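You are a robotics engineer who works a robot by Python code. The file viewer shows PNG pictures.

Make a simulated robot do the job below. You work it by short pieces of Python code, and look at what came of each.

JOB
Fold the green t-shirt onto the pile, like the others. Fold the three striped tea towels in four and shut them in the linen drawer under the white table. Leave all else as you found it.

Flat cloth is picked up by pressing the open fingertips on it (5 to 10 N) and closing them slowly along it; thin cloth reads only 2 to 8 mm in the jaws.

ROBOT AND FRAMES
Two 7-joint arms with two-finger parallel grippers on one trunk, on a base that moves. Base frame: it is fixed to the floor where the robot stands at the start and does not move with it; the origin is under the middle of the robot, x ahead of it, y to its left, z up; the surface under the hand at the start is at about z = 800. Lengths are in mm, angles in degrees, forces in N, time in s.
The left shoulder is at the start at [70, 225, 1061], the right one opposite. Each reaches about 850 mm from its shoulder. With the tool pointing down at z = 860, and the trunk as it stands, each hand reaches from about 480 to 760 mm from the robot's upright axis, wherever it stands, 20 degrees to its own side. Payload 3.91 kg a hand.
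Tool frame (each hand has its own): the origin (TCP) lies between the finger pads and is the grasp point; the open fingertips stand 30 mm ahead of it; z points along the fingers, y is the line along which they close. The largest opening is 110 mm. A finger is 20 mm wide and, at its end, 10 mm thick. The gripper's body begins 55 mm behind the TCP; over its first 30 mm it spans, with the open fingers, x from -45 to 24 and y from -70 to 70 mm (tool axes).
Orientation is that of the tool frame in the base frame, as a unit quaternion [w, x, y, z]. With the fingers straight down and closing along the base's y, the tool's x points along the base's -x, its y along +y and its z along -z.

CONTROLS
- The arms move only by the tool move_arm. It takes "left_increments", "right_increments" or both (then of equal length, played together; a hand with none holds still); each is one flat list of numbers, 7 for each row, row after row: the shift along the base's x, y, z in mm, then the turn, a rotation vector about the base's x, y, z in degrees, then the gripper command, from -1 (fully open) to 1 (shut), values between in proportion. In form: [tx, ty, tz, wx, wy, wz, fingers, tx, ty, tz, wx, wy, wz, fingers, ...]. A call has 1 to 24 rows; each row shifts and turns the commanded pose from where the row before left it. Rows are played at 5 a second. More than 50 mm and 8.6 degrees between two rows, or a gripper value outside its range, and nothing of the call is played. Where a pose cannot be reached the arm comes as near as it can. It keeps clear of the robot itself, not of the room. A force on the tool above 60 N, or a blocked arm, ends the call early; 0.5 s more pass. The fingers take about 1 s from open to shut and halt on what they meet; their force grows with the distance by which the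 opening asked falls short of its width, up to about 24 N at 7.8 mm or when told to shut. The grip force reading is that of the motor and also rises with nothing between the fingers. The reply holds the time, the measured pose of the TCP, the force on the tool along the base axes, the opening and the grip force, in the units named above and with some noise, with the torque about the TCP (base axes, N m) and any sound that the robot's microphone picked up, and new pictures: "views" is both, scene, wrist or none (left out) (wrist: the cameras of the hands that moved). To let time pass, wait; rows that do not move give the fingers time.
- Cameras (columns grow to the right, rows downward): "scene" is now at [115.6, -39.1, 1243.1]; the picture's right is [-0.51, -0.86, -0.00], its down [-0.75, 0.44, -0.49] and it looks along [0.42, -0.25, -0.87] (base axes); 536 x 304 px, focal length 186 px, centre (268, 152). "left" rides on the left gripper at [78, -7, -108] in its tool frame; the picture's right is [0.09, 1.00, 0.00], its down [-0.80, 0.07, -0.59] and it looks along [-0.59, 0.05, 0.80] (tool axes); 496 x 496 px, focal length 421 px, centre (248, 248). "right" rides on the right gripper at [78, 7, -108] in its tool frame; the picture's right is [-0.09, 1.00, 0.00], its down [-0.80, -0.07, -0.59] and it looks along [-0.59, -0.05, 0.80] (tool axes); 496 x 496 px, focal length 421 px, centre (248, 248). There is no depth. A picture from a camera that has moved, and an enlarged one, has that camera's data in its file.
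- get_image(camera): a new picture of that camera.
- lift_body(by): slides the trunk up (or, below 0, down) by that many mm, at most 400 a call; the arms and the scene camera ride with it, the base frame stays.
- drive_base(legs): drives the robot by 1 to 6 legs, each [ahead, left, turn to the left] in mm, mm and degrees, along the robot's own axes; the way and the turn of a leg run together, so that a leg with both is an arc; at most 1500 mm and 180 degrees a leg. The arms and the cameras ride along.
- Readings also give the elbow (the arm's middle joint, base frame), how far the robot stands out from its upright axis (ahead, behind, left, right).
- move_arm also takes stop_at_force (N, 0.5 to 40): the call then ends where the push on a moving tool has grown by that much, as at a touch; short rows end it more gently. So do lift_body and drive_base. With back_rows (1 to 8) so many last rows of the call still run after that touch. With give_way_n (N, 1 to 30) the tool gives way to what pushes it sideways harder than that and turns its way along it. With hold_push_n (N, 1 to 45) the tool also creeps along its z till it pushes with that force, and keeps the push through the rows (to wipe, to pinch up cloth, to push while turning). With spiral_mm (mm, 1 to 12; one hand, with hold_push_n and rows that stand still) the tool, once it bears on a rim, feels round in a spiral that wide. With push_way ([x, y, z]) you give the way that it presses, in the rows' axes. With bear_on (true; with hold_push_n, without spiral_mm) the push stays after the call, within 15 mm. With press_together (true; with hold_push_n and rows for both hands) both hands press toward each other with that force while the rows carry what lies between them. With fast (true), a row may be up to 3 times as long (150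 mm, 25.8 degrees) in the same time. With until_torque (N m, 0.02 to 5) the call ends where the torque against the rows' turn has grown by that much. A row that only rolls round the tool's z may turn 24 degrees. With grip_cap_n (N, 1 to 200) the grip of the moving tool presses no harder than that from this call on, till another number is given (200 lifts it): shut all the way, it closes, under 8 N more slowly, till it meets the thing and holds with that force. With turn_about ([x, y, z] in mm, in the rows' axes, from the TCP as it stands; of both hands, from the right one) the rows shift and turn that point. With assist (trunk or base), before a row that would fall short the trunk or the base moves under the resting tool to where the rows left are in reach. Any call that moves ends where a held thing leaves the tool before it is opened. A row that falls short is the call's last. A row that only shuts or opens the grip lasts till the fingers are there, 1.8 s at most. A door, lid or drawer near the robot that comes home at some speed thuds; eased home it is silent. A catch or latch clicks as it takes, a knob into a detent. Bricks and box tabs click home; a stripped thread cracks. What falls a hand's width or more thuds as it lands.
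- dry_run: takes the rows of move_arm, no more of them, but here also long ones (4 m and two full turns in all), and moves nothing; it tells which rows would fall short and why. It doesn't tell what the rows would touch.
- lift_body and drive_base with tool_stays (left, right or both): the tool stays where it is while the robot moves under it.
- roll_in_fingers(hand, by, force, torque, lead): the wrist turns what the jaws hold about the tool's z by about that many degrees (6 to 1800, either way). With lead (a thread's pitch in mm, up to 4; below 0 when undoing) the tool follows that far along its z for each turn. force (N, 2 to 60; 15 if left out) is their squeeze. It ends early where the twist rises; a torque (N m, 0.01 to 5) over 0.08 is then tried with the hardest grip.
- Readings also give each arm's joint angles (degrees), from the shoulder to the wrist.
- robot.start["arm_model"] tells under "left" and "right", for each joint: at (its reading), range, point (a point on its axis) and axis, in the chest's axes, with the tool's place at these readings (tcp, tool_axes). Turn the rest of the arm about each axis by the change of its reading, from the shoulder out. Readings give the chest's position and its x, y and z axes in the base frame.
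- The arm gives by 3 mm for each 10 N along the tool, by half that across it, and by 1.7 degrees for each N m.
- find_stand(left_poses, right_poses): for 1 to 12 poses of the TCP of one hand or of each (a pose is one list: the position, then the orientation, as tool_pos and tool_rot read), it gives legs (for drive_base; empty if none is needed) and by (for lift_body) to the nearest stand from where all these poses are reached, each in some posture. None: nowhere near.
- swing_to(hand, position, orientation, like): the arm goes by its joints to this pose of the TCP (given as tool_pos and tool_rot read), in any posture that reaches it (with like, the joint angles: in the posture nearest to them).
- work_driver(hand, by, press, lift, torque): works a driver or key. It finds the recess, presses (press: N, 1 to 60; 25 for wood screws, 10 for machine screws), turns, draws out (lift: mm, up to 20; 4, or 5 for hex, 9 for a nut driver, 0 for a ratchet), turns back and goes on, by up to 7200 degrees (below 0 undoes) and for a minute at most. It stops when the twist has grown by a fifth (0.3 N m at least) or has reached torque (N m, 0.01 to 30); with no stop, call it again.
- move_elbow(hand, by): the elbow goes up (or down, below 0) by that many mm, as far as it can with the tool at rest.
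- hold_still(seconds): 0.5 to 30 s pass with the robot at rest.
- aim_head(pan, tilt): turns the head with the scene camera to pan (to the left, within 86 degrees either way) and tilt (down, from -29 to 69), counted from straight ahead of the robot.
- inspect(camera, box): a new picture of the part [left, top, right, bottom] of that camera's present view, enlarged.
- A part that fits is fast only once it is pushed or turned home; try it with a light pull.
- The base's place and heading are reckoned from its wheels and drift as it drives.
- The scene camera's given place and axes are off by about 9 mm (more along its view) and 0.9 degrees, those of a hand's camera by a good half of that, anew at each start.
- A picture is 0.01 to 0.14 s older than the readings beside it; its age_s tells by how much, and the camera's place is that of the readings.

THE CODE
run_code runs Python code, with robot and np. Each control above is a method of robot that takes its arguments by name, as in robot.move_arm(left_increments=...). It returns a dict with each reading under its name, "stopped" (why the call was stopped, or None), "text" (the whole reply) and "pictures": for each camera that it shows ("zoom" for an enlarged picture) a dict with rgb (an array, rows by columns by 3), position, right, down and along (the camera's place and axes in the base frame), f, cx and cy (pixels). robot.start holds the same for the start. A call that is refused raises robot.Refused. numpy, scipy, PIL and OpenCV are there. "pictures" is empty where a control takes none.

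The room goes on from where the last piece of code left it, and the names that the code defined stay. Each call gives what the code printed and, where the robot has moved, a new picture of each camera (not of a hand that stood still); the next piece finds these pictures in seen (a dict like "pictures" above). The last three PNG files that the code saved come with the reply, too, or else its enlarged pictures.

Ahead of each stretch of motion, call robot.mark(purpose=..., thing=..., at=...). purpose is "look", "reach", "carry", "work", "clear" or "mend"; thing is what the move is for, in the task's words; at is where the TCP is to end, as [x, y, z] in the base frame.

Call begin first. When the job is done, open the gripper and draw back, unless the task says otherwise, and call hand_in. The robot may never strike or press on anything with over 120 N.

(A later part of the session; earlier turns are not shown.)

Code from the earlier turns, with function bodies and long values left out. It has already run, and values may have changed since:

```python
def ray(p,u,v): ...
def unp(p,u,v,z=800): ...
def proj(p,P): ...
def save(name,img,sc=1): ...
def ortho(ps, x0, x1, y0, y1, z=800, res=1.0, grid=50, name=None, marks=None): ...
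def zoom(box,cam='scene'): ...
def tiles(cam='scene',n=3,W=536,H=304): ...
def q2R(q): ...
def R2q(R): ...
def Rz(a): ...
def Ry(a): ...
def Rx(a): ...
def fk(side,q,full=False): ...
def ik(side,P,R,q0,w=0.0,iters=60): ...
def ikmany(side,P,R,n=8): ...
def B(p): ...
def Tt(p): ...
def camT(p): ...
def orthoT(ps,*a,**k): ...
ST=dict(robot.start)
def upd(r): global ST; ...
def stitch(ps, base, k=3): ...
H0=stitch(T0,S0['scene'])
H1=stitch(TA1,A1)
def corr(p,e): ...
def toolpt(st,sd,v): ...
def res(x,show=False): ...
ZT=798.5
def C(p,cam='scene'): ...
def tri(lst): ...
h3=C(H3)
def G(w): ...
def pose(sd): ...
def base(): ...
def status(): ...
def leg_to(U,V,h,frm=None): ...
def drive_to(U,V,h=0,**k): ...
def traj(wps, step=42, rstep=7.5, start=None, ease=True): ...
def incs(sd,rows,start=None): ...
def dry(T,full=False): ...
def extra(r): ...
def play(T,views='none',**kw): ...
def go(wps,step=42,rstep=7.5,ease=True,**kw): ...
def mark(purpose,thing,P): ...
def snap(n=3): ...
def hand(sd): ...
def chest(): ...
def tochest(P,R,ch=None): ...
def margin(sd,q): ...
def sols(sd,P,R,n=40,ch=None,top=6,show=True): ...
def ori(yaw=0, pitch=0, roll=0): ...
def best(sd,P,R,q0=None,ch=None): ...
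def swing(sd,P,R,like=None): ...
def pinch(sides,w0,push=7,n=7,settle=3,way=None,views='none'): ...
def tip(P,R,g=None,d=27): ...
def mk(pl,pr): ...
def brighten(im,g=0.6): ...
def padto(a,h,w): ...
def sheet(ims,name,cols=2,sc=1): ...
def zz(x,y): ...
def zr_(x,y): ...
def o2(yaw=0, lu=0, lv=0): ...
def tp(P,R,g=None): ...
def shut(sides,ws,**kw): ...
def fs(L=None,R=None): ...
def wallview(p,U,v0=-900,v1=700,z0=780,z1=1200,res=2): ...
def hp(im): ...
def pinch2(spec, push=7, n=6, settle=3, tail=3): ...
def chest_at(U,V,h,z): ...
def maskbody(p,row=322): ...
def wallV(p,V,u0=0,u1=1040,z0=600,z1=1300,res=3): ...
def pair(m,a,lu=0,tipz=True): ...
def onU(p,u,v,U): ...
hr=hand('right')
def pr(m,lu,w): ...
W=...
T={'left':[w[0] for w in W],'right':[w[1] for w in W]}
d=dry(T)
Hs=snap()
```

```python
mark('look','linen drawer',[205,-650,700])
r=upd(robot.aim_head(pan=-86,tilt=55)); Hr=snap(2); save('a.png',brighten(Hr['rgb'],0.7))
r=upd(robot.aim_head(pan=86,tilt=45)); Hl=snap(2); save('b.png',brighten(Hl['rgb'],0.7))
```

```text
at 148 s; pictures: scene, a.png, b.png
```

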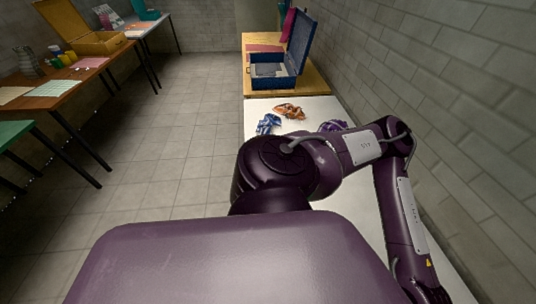

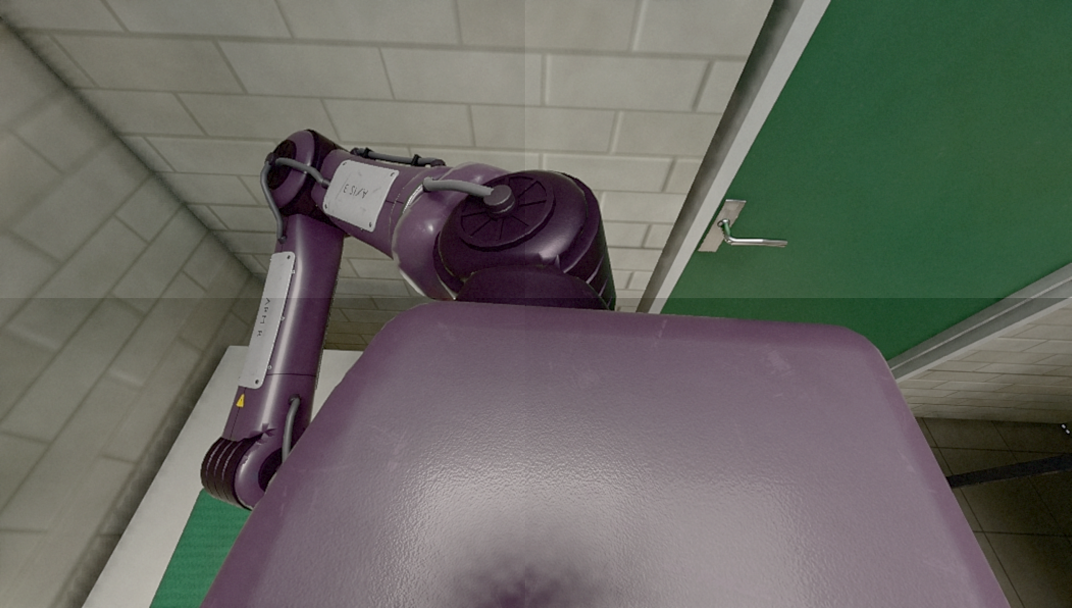

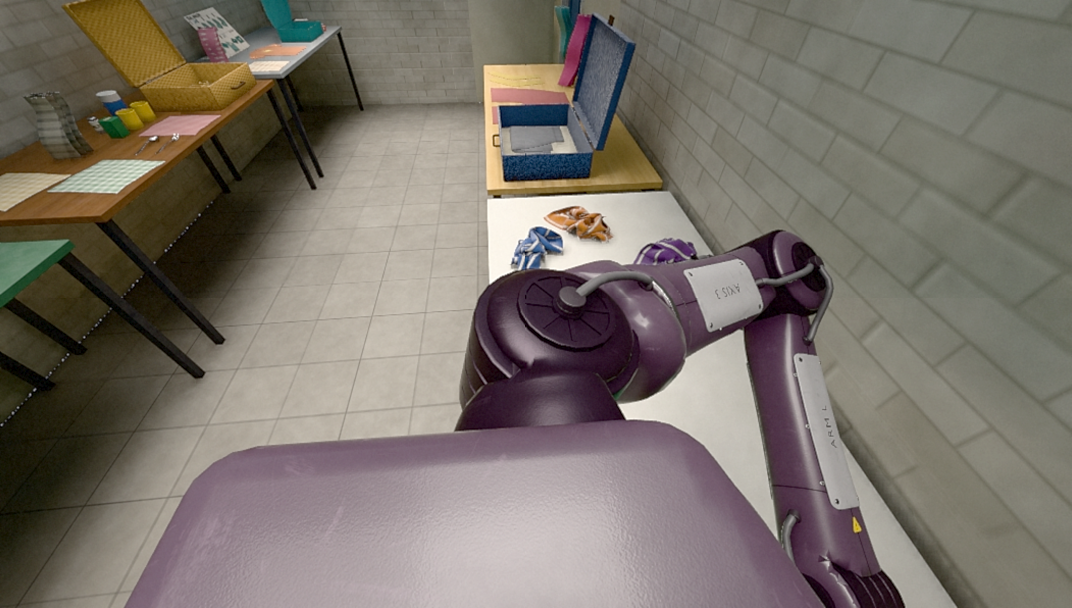

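```python
print('feet',unp(Hl,197,376,0),unp(Hl,219,343,0),unp(Hl,313,188,0))
for z in [720,760,800]: print(z,'green corner',unp(Hl,73,242,z),'green edge',unp(Hl,0,302,z),'wood',unp(Hl,108,216,z))
print('right side leg', unp(Hr,950,482,0), 'wall foot',unp(Hr,1000,420,0))
```

```text
feet [-1251.    552.4     0. ] [-1242.4   758.4     0. ] [-1250.9  2405.6     0. ]
720 green corner [-1319.2   686.9   720. ] green edge [-1312.2   367.9   720. ] wood [-1309.5   863.7   720. ]
760 green corner [-1244.4   625.9   760. ] green edge [-1237.8   321.7   760. ] wood [-1235.3   794.6   760. ]
800 green corner [-1169.7   565.    800. ] green edge [-1163.4   275.5   800. ] wood [-1161.    725.4   800. ]
right side leg [-1340.1 -1091.1     0. ] wall foot [-1703.4 -1350.3     0. ]
at 148 s; pictures: none, as the robot has not moved
```

```python
mark('reach','linen drawer',[205,-650,700])
r=drive_to(-330,-430,0); extra(r)
r=upd(robot.aim_head(pan=-8,tilt=52)); status()
Hs=snap(); save('s.png',Hs['rgb'][100:760,500:1400],1.4)
```

```text
left P [ -60.1 -328.1  938.8] z [-0.02 -0.   -1.  ] y [-1.   -0.02  0.02] w 43.8 gf 0.1 F [0.  1.8 0.9] q [  76   31 -117  120  -65  -26  -92]
right P [ -55.8 -550.3  938.9] z [-0.02 -0.   -1.  ] y [-1.   -0.03  0.02] w 44.5 gf 0.0 F [-0.6 -0.6  0.6] q [  73   37 -113  120  -67  -27   78]
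base [-335.1 -426.2   -0.6] chest z 1385.1 t 154.2 stopped None
at 154 s; pictures: scene, right, left, s.png
```

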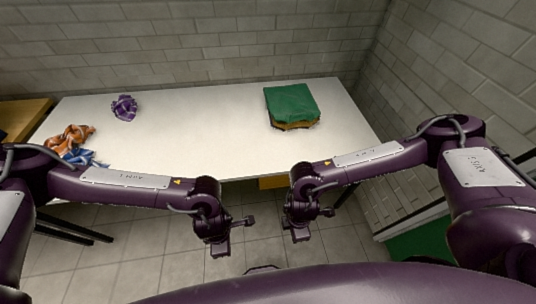

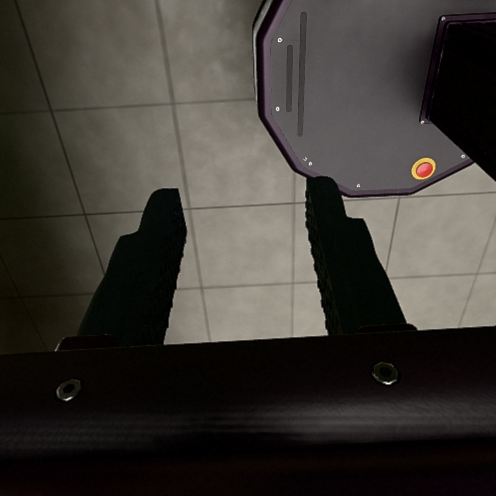

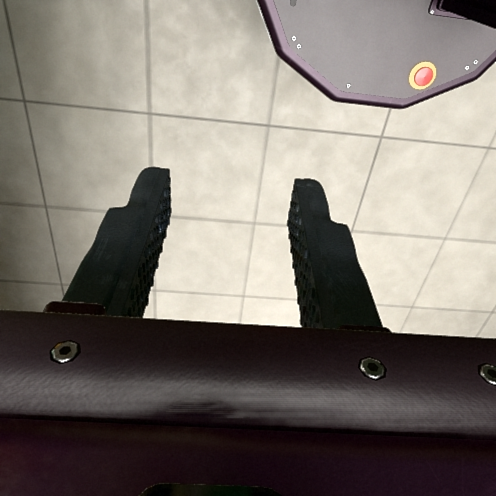

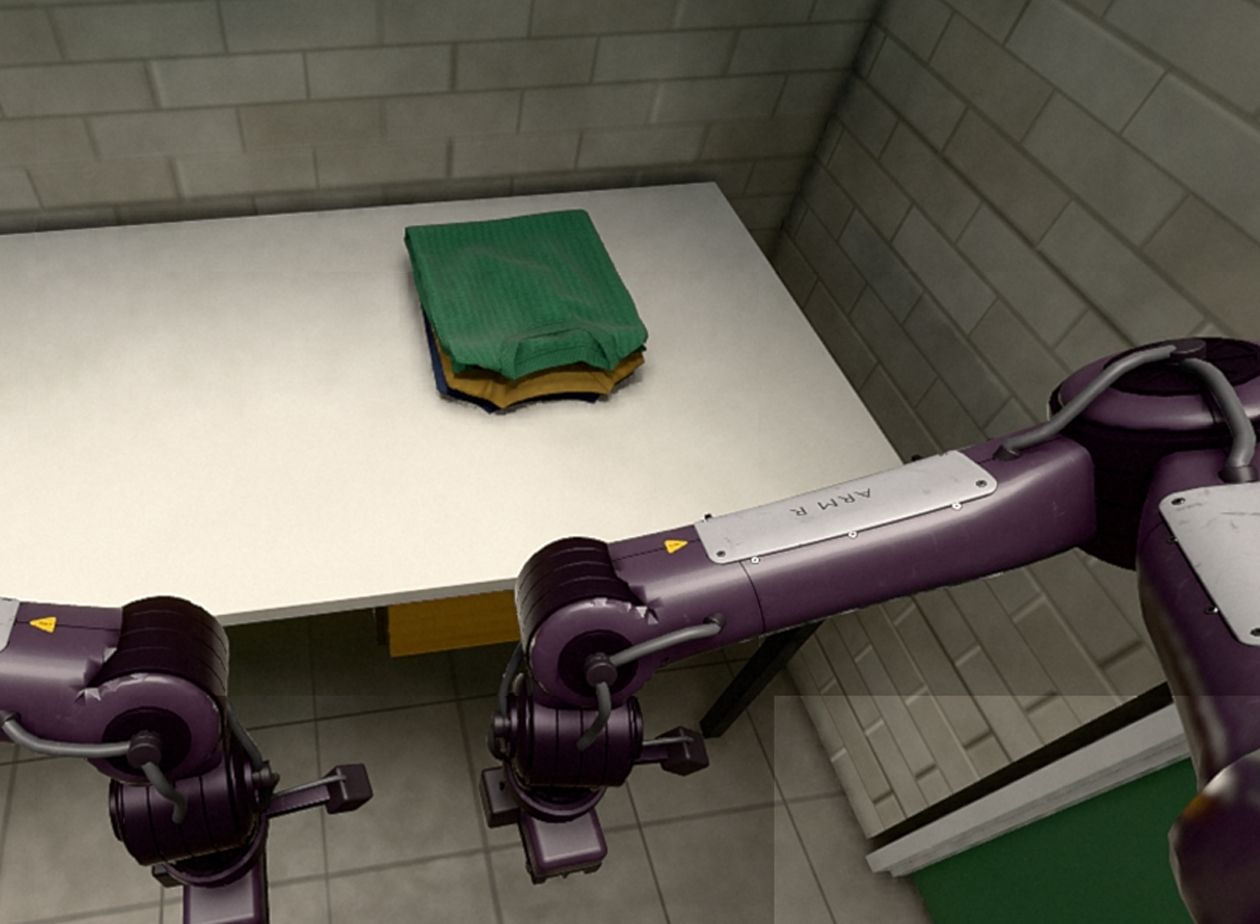

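```python
mark('reach','linen drawer',[195,-727,705])
T=traj({'right':[tp([110,-727,770],o2(-90,58),G(44))]},step=42)
d=dry(T)
if 'every row' in d['text']: play(T)
status()
Hs=snap(); save('s.png',brighten(Hs['rgb'][400:760,700:1300],0.7),1.6)
hr=hand('right'); save('r.png',brighten(hr['rgb'],0.6),1.6)
```

```text
dry 9 rows: every row is in reach
>> right joints allow a turn about the tool's z of: [280.0, -180.0]
left P [ -60.  -328.6  938.8] z [-0.03  0.   -1.  ] y [-1.   -0.02  0.03] w 43.8 gf 0.0 F [ 0.5  0.8 -0.2] q [  76   31 -117  120  -65  -25  -92]
right P [  84.3 -728.   786.2] z [ 0.85  0.   -0.53] y [-0.53 -0.01 -0.85] w 44.5 gf 0.2 F [-0.3  0.3 -1.1] q [  34   45 -121   72   52  -30   -4]
base [-335.1 -426.2   -0.6] chest z 1385.7 t 156.5 stopped None
at 156 s; pictures: scene, right, s.png, r.png
```

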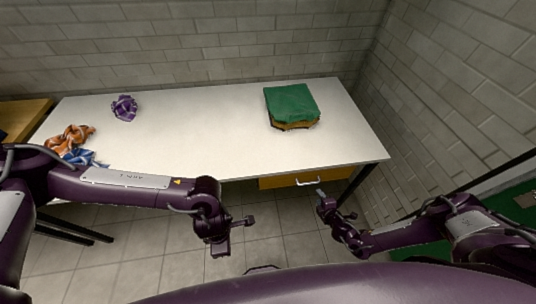

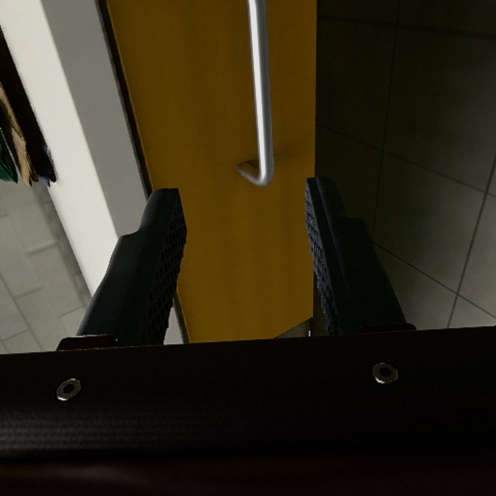

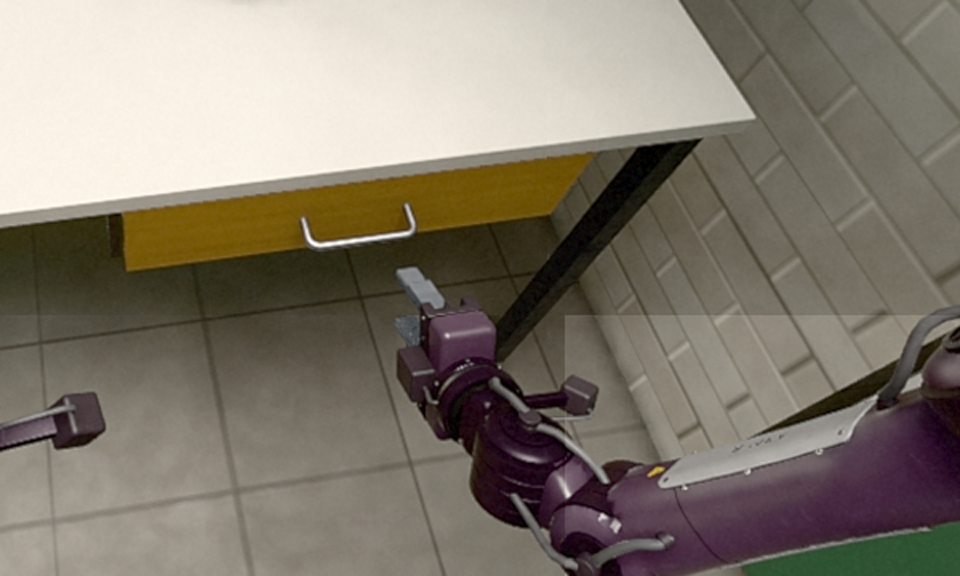

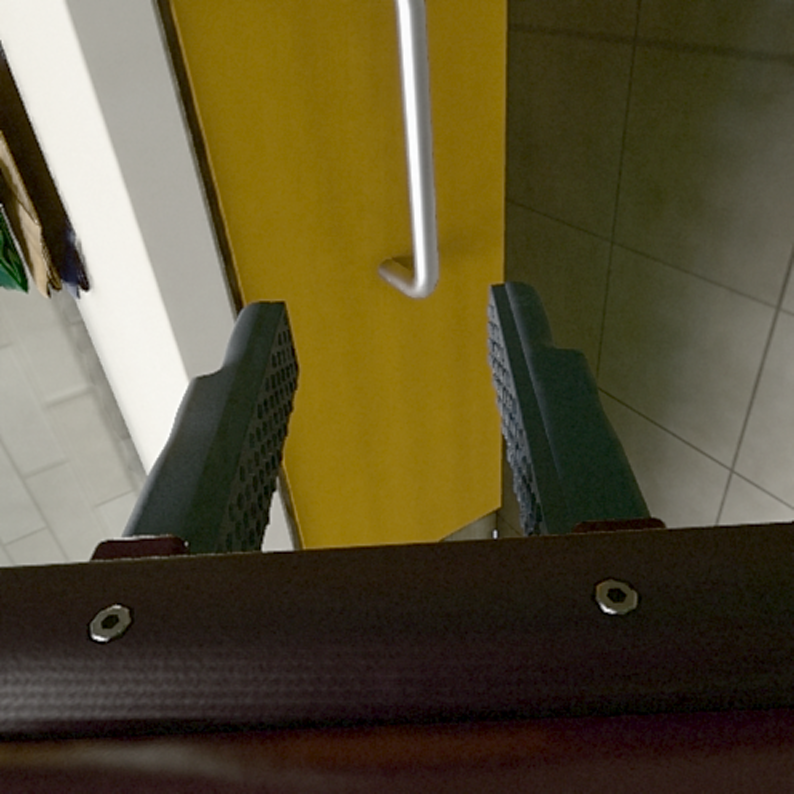

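```python
S=lambda x,y:(700+x/1.6,400+y/1.6); Rr=lambda x,y:(x/1.6,y/1.6)
pb,_e=tri([(Hs,S(303,217)),(hr,Rr(388,268))]); print('post base',pb,_e)
pc,_e=tri([(Hs,S(311,247)),(hr,Rr(425,290))]); print('bar corner',pc,_e)
pd_,_e=tri([(Hs,S(127,271)),(hr,Rr(501,508))]); print('front lower left',pd_,_e)
print('post2',unp(Hs,*S(407,206),pb[2]),'corner2',unp(Hs,*S(413,232),pc[2]),'lower right',unp(Hs,*S(551,215),pd_[2]))
print('table edge',unp(Hs,*S(0,215),ZT),unp(Hs,*S(755,119),ZT))
print('drawer top edge', [onU(hr,*Rr(x,y),pb[0]) for x,y in [(172,0),(240,290)]])
print('bar',[unp(hr,*Rr(x,y),pc[2]) for x,y in [(410,0),(418,150),(426,260)]])
```

```text
post base [ 247.8 -670.1  694.2] [0.4, 1.0]
bar corner [ 212.1 -671.2  694.9] [0.9, 2.3]
front lower left [ 244.6 -470.3  627. ] [0.2, 0.3]
post2 [ 244.8 -790.7  694.2] corner2 [ 211.8 -786.7  694.9] lower right [ 241.3 -987.2  627. ]
table edge [ 240.9 -347.8  798.5] [  239.3 -1153.4   798.5]
drawer top edge [array([ 247.8, -788.1,  763.5]), array([ 247.8, -682.8,  765. ])]
bar [array([ 211.1, -780.7,  694.9]), array([ 212.4, -731.3,  694.9]), array([ 211.9, -686.4,  694.9])]
at 156 s; pictures: none, as the robot has not moved
```

```python
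Rh=o2(-90,65); bar=np.array([210.5,-730,695.]); zt=Rh[:,2]
Pg=bar-13*zt
T=traj({'right':[(Pg-55*zt,Rh,G(32)),(Pg,Rh,G(32))]},step=25)
Tall={'right':T['right']+[(Pg-[d,0,0],Rh,1) for d in range(30,361,30)]}
d=dry(Tall)
play(T); status()
hr=hand('right'); save('r.png',brighten(hr['rgb'],0.6))
```

```text
dry 19 rows: right hand would fall short: row 6, 7 (row 6: joint 3 at its end (1 is at the shoulder); short by 25.0 mm and 0.0 degrees; another posture of the arm reaches the last pose; with assist the robot looks for a place from which the rows are in reach)
>> right hand out of reach, approached as far as the arm can: row 6 (row 6: joint 3 at its end (1 is at the shoulder); short by 25.0 mm and 0.0 degrees) | right joints allow a turn about the tool's z of: [120.0, -220.0]
off right [-33.1   0.7  14.3]
left P [ -60.3 -328.2  938.8] z [-0.03  0.   -1.  ] y [-1.   -0.02  0.03] w 43.8 gf 0.2 F [-0.4 -0.3 -0.9] q [  76   31 -117  120  -65  -26  -92]
right P [ 165.6 -729.3  714.8] z [ 0.91 -0.   -0.42] y [-0.42  0.01 -0.91] w 32.3 gf 0.0 F [-0.6  0.7 -0.6] q [  24   11 -148    5   35  -33   50]
base [-335.1 -426.2   -0.6] chest z 1385.6 t 158.4 stopped None
at 158 s; pictures: scene, right, r.png
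```

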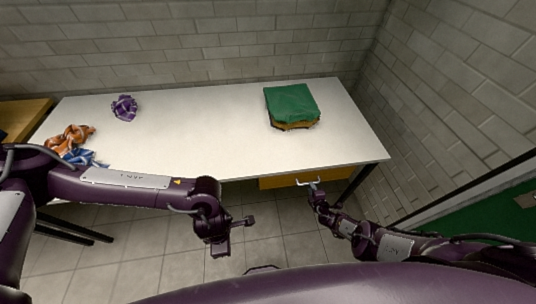

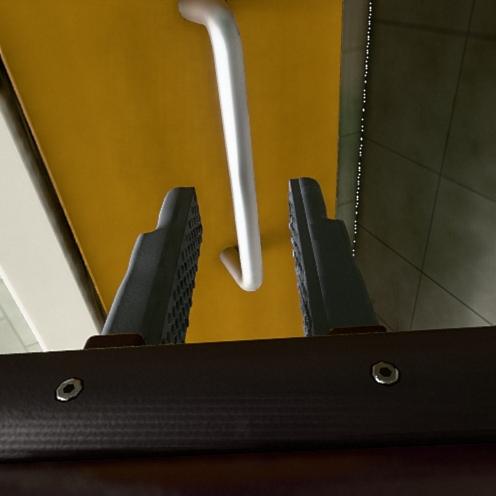

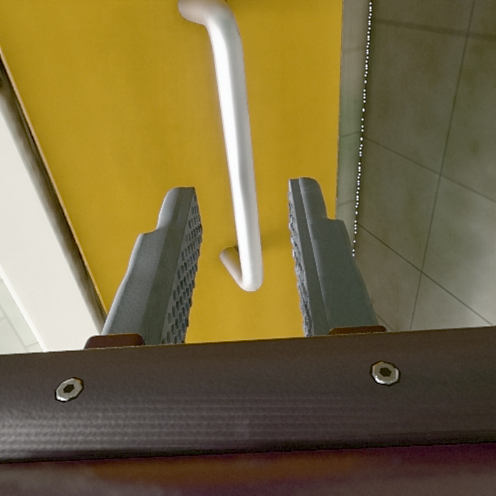

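```python
r=upd(robot.lift_body(by=-70,tool_stays='right')); extra(r); status()
T=traj({'right':[(Pg,Rh,G(32))]},step=14)
Tall={'right':T['right']+[(Pg-[d,0,0],Rh,1) for d in range(30,361,30)]}
d=dry(Tall)
if 'every row' in d['text']:
    play(T,stop_at_force=12); status()
hr=hand('right')
```

```text
left P [ -60.3 -328.3  869. ] z [-0.03  0.   -1.  ] y [-1.   -0.02  0.03] w 43.8 gf 0.1 F [0.2 1.4 0.7] q [  76   31 -117  120  -65  -26  -92]
right P [ 165.  -729.9  715.2] z [ 0.91 -0.   -0.42] y [-0.42  0.01 -0.91] w 32.3 gf 0.1 F [ 0.4  0.1 -0.7] q [  39   34 -127   54   51  -31    9]
base [-335.1 -426.2   -0.6] chest z 1315.3 t 161.5 stopped None
dry 16 rows: every row is in reach
>> right joints allow a turn about the tool's z of: [310.0, -200.0]
left P [ -60.3 -328.2  868.7] z [-0.03  0.   -1.  ] y [-1.   -0.02  0.03] w 43.8 gf 0.1 F [-0.1  1.2  0.3] q [  76   31 -117  120  -65  -26  -92]
right P [ 199.5 -729.3  701.1] z [ 0.91  0.01 -0.42] y [-0.42  0.   -0.91] w 32.3 gf 0.0 F [ 0.8  0.3 -0.8] q [  36   29 -121   42   45  -25   12]
base [-335.1 -426.2   -0.6] chest z 1314.5 t 163.9 stopped None
at 164 s; pictures: scene, right, left
```

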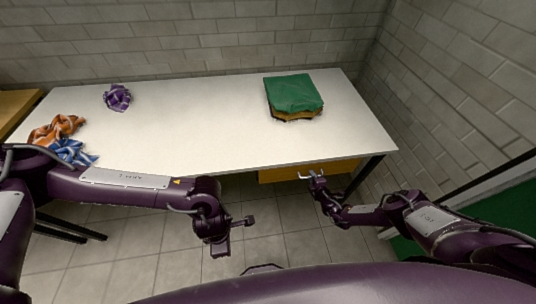

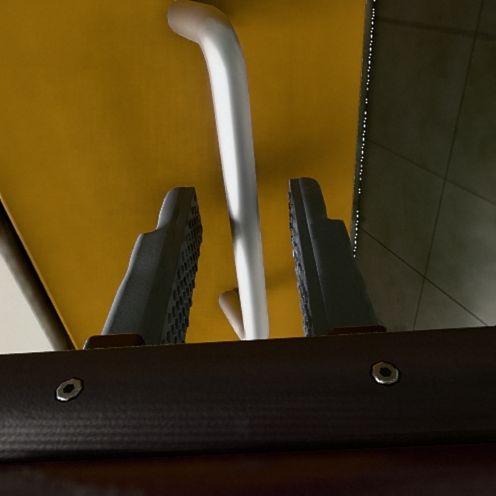

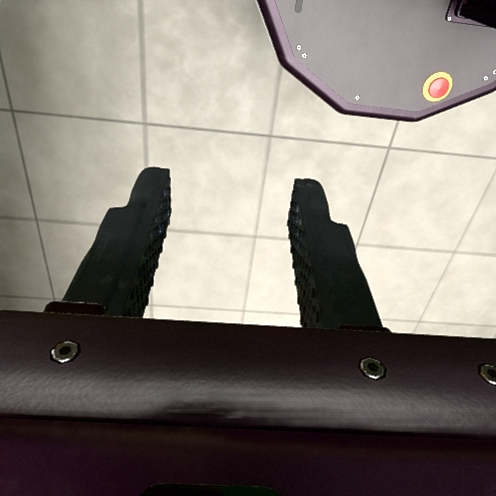

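```python
shut(['right'],[0]); status()
mark('work','linen drawer',[-50,-730,701])
P0,R0_=pose('right')
T={'right':[(P0-[d,0,0],R0_,1) for d in [5,15,35,60,90,120,150,180,210,230,240]]}
r=play(T,give_way_n=8); status()
Hs=snap(); save('s.png',brighten(Hs['rgb'][380:820,650:1350],0.7),1.5)
```

```text
>> right joints allow a turn about the tool's z of: [310.0, -200.0]
left P [ -60.3 -328.1  868.7] z [-0.03  0.   -1.  ] y [-1.   -0.02  0.03] w 43.8 gf 0.0 F [-0.1  1.2  0.2] q [  76   31 -117  120  -65  -26  -92]
right P [ 199.4 -729.7  700.7] z [ 0.91  0.   -0.42] y [-0.42 -0.   -0.91] w 9.9 gf 24.2 F [ 0.7  0.3 -1.4] q [  36   29 -121   42   45  -25   12]
base [-335.1 -426.2   -0.6] chest z 1314.5 t 164.7 stopped None
>> right joints allow a turn about the tool's z of: [280.0, -170.0]
left P [ -60.2 -328.   868.7] z [-0.03  0.   -1.  ] y [-1.   -0.02  0.03] w 43.8 gf 0.1 F [-0.6  1.   0.5] q [  76   31 -117  120  -65  -25  -92]
right P [ -40.5 -728.7  700.8] z [ 0.91  0.   -0.42] y [-0.42 -0.   -0.91] w 9.9 gf 24.4 F [ 3.6  2.4 -1.1] q [  16   38 -125   61   79  -30  -11]
base [-335.1 -426.2   -0.6] chest z 1314.6 t 167.3 stopped None
at 167 s; pictures: scene, right, s.png
```

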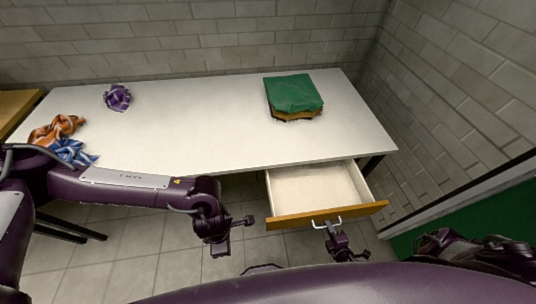

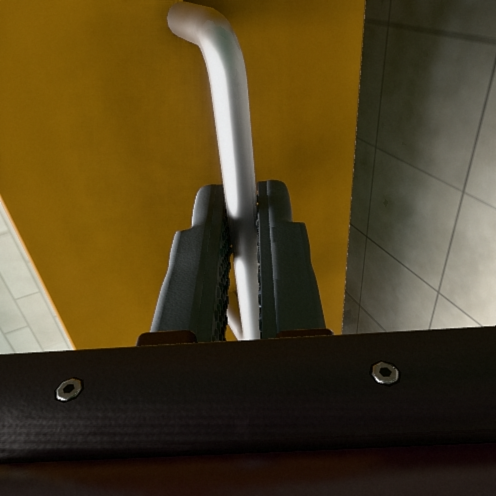

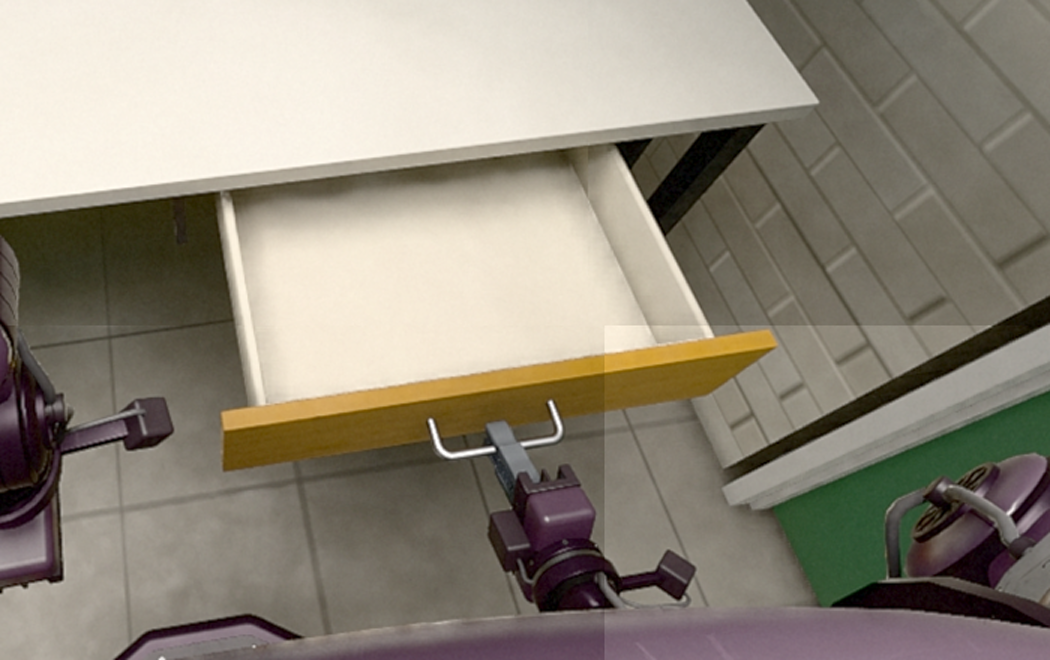

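```python
P0,R0_=pose('right')
mark('work','linen drawer',[-120,-730,701])
T={'right':[(P0-[d,0,0],R0_,1) for d in range(10,81,10)]}
d=dry(T)
r=play(T,stop_at_force=12); status()
Hs=snap(); save('s.png',brighten(Hs['rgb'][380:820,650:1350],0.9),1.5)
```

```text
dry 8 rows: every row is in reach
>> right joints allow a turn about the tool's z of: [200.0, -150.0]
left P [ -60.2 -327.9  868.6] z [-0.03  0.   -1.  ] y [-1.   -0.02  0.03] w 43.8 gf 0.1 F [-0.6  0.3 -1.7] q [  76   31 -117  120  -65  -25  -92]
right P [-119.5 -728.5  700.8] z [ 0.91  0.01 -0.42] y [-0.42 -0.   -0.91] w 9.9 gf 23.6 F [ 2.6  3.7 -0.3] q [   0   38 -111   59   84  -18  -17]
base [-335.1 -426.1   -0.6] chest z 1315.2 t 170.9 stopped None
at 171 s; pictures: scene, right, s.png
```

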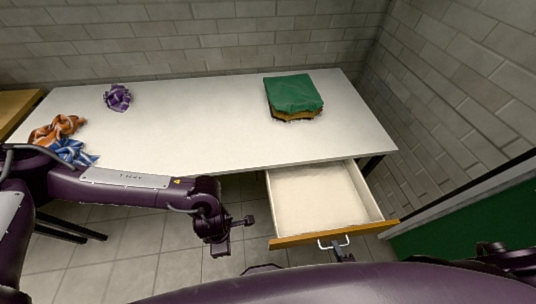

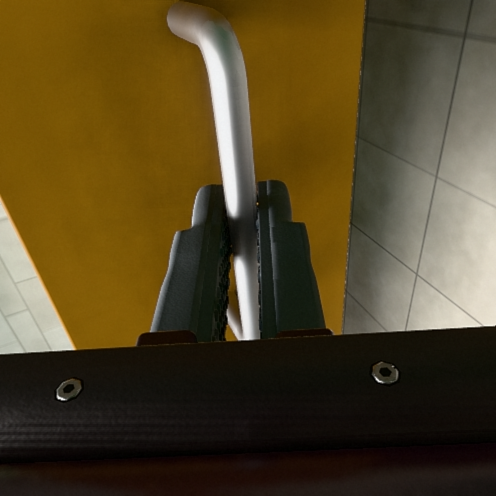

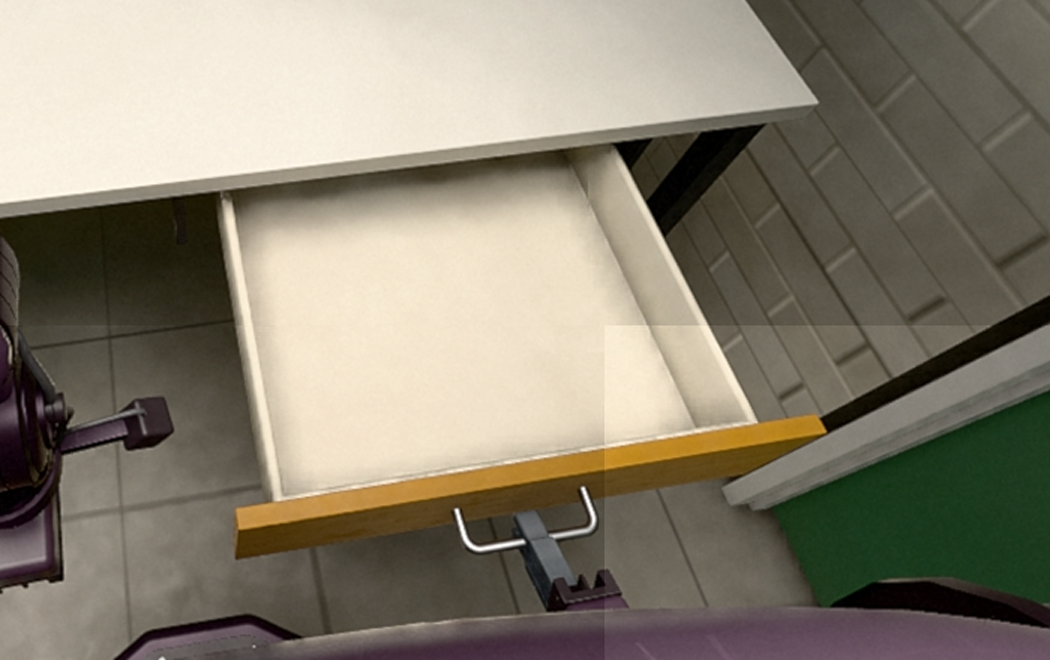

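```python
S=lambda x,y:(650+x/1.5,380+y/1.5)
for z in [735,745,755,765]: print(z,unp(Hs,*S(282,495),z),unp(Hs,*S(751,422),z),unp(Hs,*S(232,195),z),unp(Hs,*S(608,147),z))
for z in [630,640,650]: print('floor',z,unp(Hs,*S(695,430),z),unp(Hs,*S(567,153),z))
print('front top',unp(Hs,*S(237,508),765),unp(Hs,*S(820,415),765),unp(Hs,*S(239,530),765))
P0,R0_=pose('right')
T=traj({'right':[(P0-35*R0_[:,2],o2(-90,58),G(36)),([-150,-720,800],o2(-90,30),G(44)),([-60,-680,950],o2(-90,0),G(44))]},start={'right':(P0,R0_,G(36))},step=40)
T['right']=[(P0,R0_,G(36))]+T['right']
d=dry(T)
if 'every row' in d['text']:
    mark('clear','linen drawer',[-60,-680,950]); play(T); status()
```

```text
735 [ -46.8 -512.7  735. ] [ -50.4 -947.   735. ] [ 256.3 -516.5  735. ] [ 256.8 -945.8  735. ]
745 [ -48.9 -511.7  745. ] [ -52.4 -940.3  745. ] [ 250.3 -515.4  745. ] [ 250.8 -939.1  745. ]
755 [ -50.9 -510.6  755. ] [ -54.4 -933.6  755. ] [ 244.3 -514.4  755. ] [ 244.8 -932.5  755. ]
765 [ -52.9 -509.6  765. ] [ -56.4 -927.   765. ] [ 238.3 -513.3  765. ] [ 238.8 -925.8  765. ]
floor 630 [ -28.2 -955.3  630. ] [ 318.5 -959.6  630. ]
floor 640 [ -30.2 -949.4  640. ] [ 312.5 -953.6  640. ]
floor 650 [ -32.2 -943.4  650. ] [ 306.5 -947.6  650. ]
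front top [ -57.1 -471.3  765. ] [ -60.  -990.7  765. ] [ -73.6 -470.3  765. ]
dry 12 rows: every row is in reach
>> right joints allow a turn about the tool's z of: [110.0, -230.0]
left P [ -60.2 -328.4  868.7] z [-0.03  0.   -1.  ] y [-1.   -0.02  0.03] w 43.8 gf 0.0 F [0.8 2.1 0.1] q [  76   31 -117  120  -65  -26  -92]
right P [ -60.6 -681.3  949.6] z [ 0. -0. -1.] y [-1. -0. -0.] w 43.8 gf 0.1 F [ 0.8  1.2 -0.4] q [ 50  74 -74 136 -82 -23  58]
base [-335.1 -426.2   -0.6] chest z 1315.2 t 175.5 stopped None
at 175 s; pictures: scene, right
```

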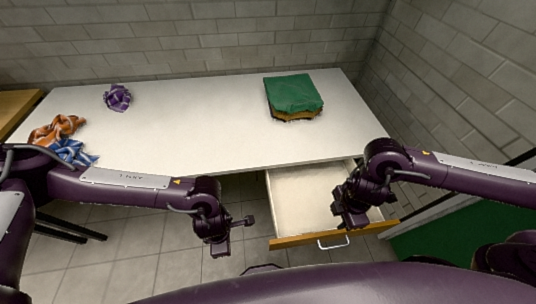

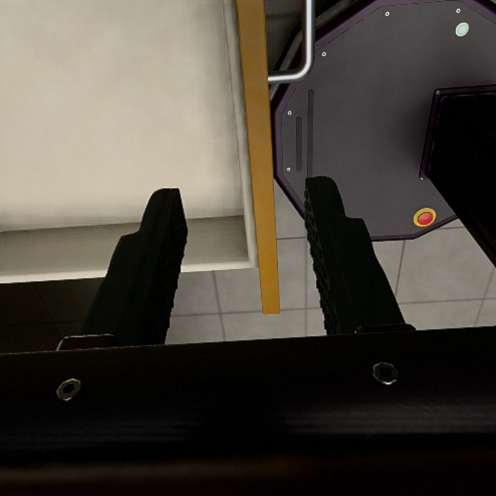

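```python
mark('reach','blue striped tea towel',[400,350,1000])
b=base()
T=traj({'left':[([b[0]+330,b[1]+330,1000],o2(0),G(44))],'right':[([b[0]+330,b[1]-300,1000],o2(0),G(44))]},rstep=8.3)
d=dry(T)
if 'every row' in d['text']: play(T)
r=drive_to(40,380,0); extra(r)
r=upd(robot.aim_head(pan=0,tilt=56)); status()
Hs=snap(); save('s.png',Hs['rgb'])
```

```text
dry 12 rows: every row is in reach
>> left joints allow a turn about the tool's z of: [120.0, -210.0] | right joints allow a turn about the tool's z of: [210.0, -130.0]
left P [365.4 734.  999.7] z [-0.    0.01 -1.  ] y [ 0.01 -1.   -0.01] w 43.8 gf 0.1 F [0.7 2.3 1.6] q [  93   85 -105  129  -81   -7  -46]
right P [ 372.5  103.5 1000.6] z [ 0.  0. -1.] y [ 0.01 -1.    0.  ] w 43.8 gf 0.1 F [0.4 1.2 0.9] q [ 78  78 -88 130 -84  -8 -39]
base [ 42.3 401.3   0. ] chest z 1315.3 t 184.7 stopped None
at 185 s; pictures: scene, right, left, s.png
```

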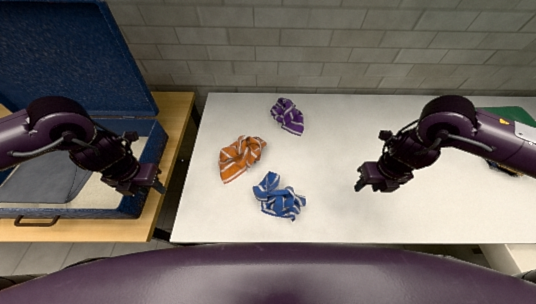

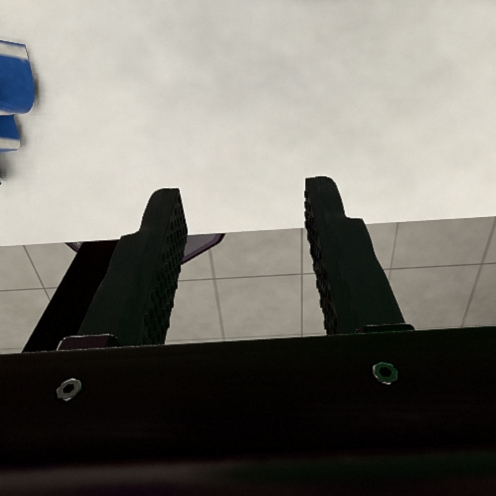

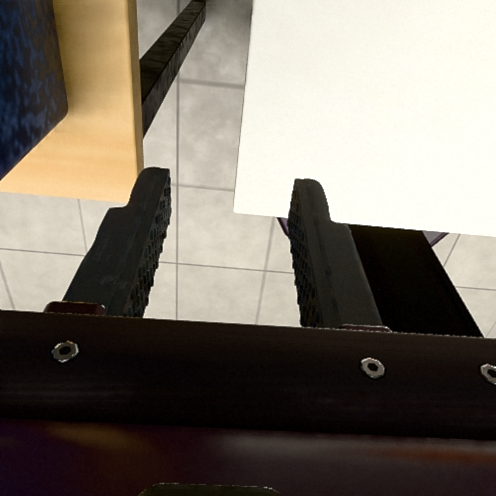

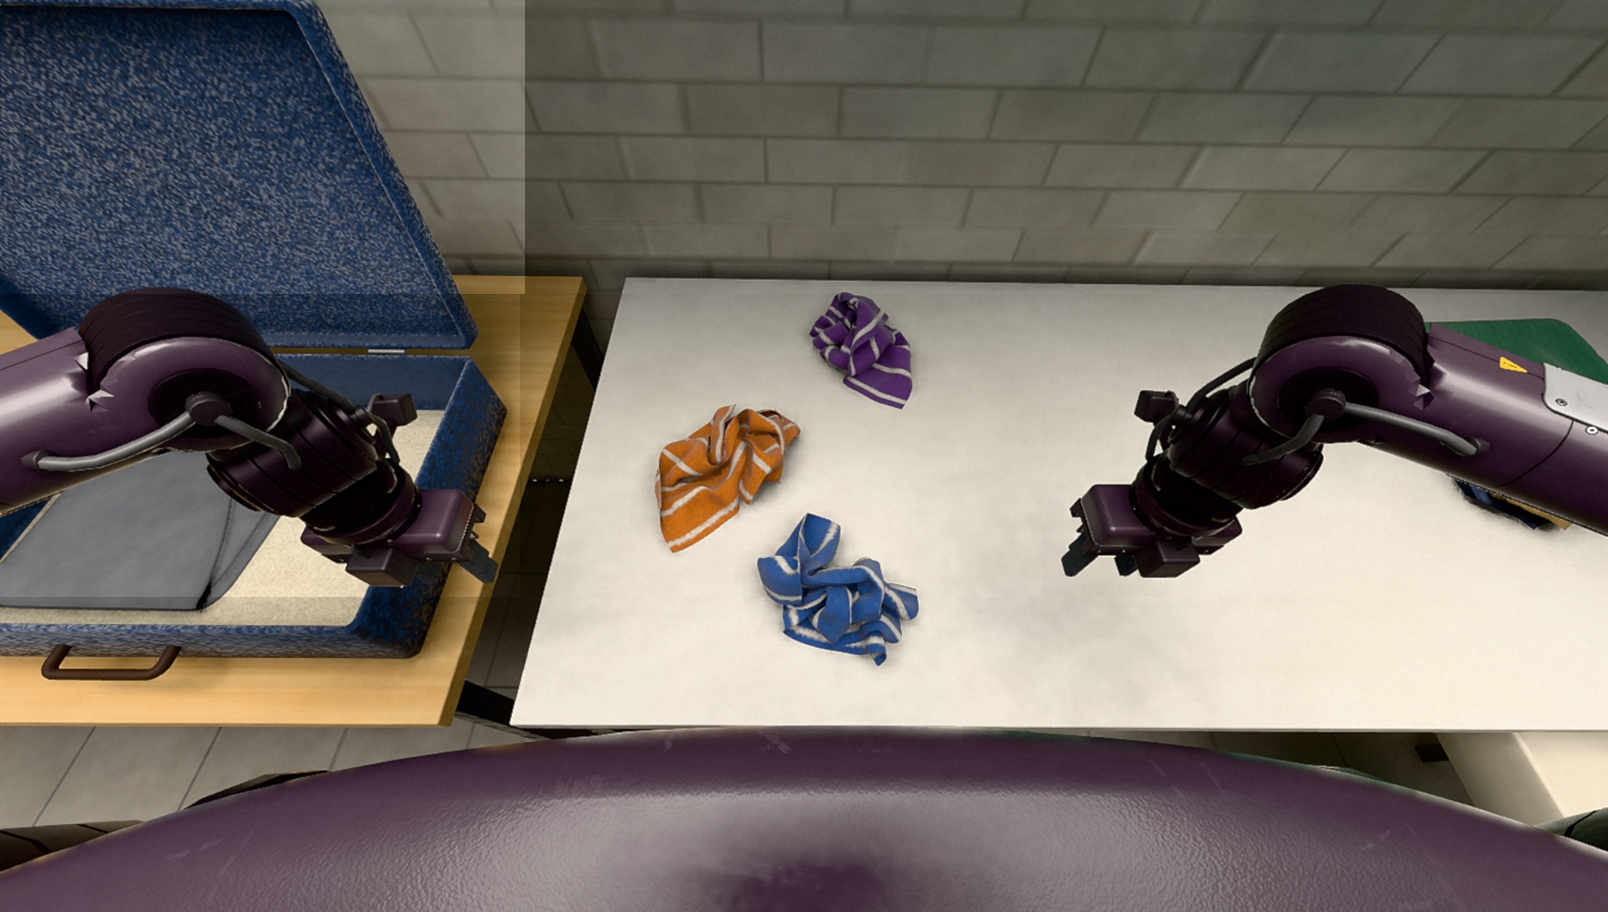

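```python
zb=C(zoom([245,165,315,228])); zo=C(zoom([210,128,274,190])); zp=C(zoom([258,90,312,140]))
print(zb['rgb'].shape)
save('zb.png',brighten(zb['rgb'],0.8),2.4); save('zo.png',brighten(zo['rgb'],0.8),2.2); save('zp.png',brighten(zp['rgb'],0.7),2.0)
```

```text
(304, 536, 3)
at 185 s; pictures: zb.png, zo.png, zp.png
```

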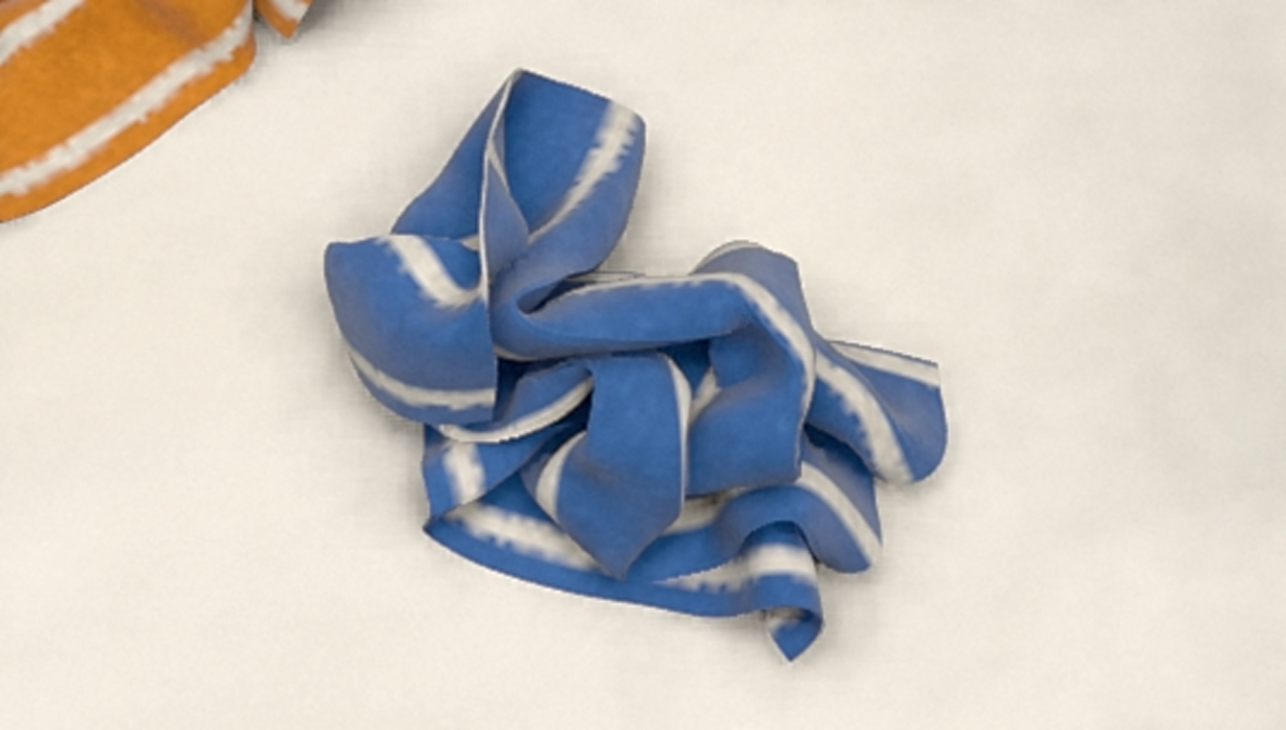

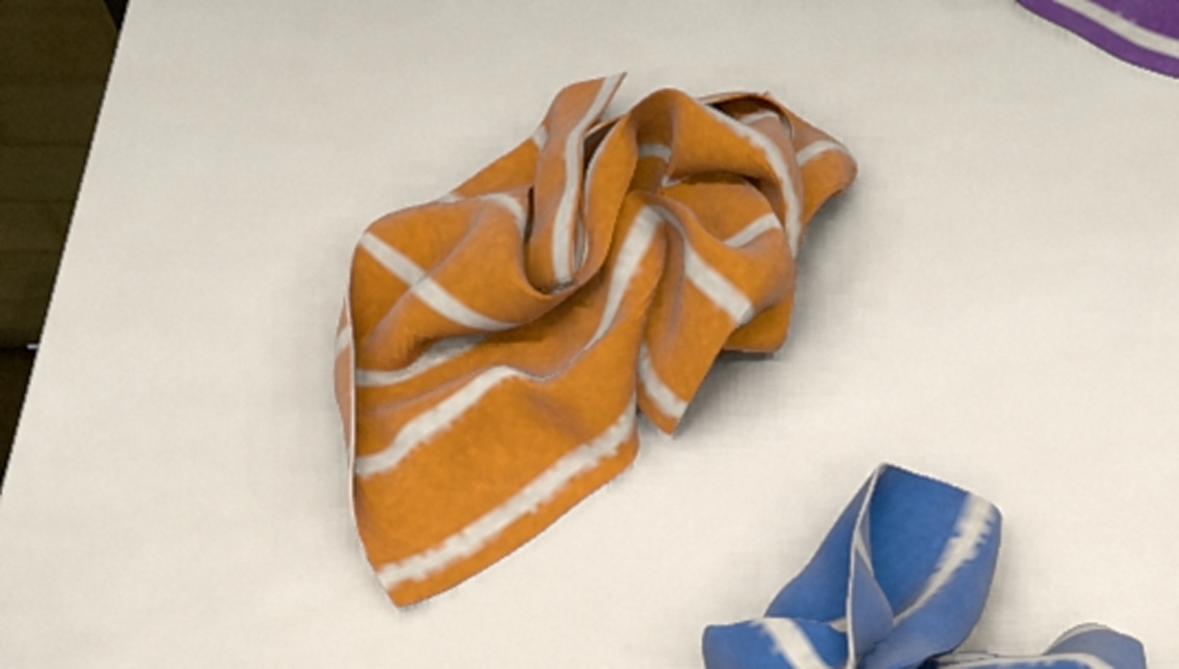

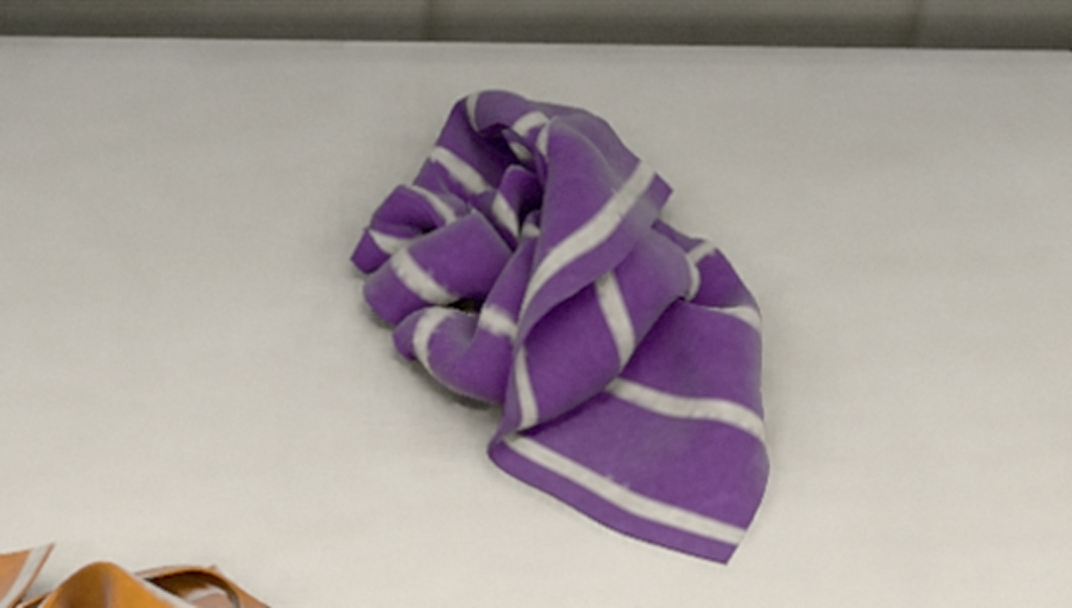

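```python
for n,(x_,y_),z in [('A',(790,660),805),('C',(938,362),802),('B',(495,418),840),('C2',(945,440),802)]:
    print(n,unp(zb,x_/2.4,y_/2.4,z))
print('table NL',unp(Hs,511,724,ZT),'FL',unp(Hs,626,278,ZT),'edge',unp(Hs,1600,730,ZT))
a=ortho(C(H1),280,560,220,540,z=815,res=0.5,grid=0); b=ortho(h3,280,560,220,540,z=815,res=0.5,grid=0); c=ortho(C(H0),280,560,220,540,z=815,res=0.5,grid=0)
d_=ortho(zb,280,560,240,560,z=815,res=0.5,grid=0)
sheet([brighten(i,0.8) for i in [a,b,c,d_]],'s.png')
```

```text
A [312.4 306.7 805. ]
C [408.6 249.3 802. ]
B [377.2 398.4 840. ]
C2 [382.2 250.  802. ]
table NL [250.8 728.4 798.5] FL [1007.6  725.6  798.5] edge [ 242.4 -526.8  798.5]
tile 640 560
at 185 s; pictures: s.png
```

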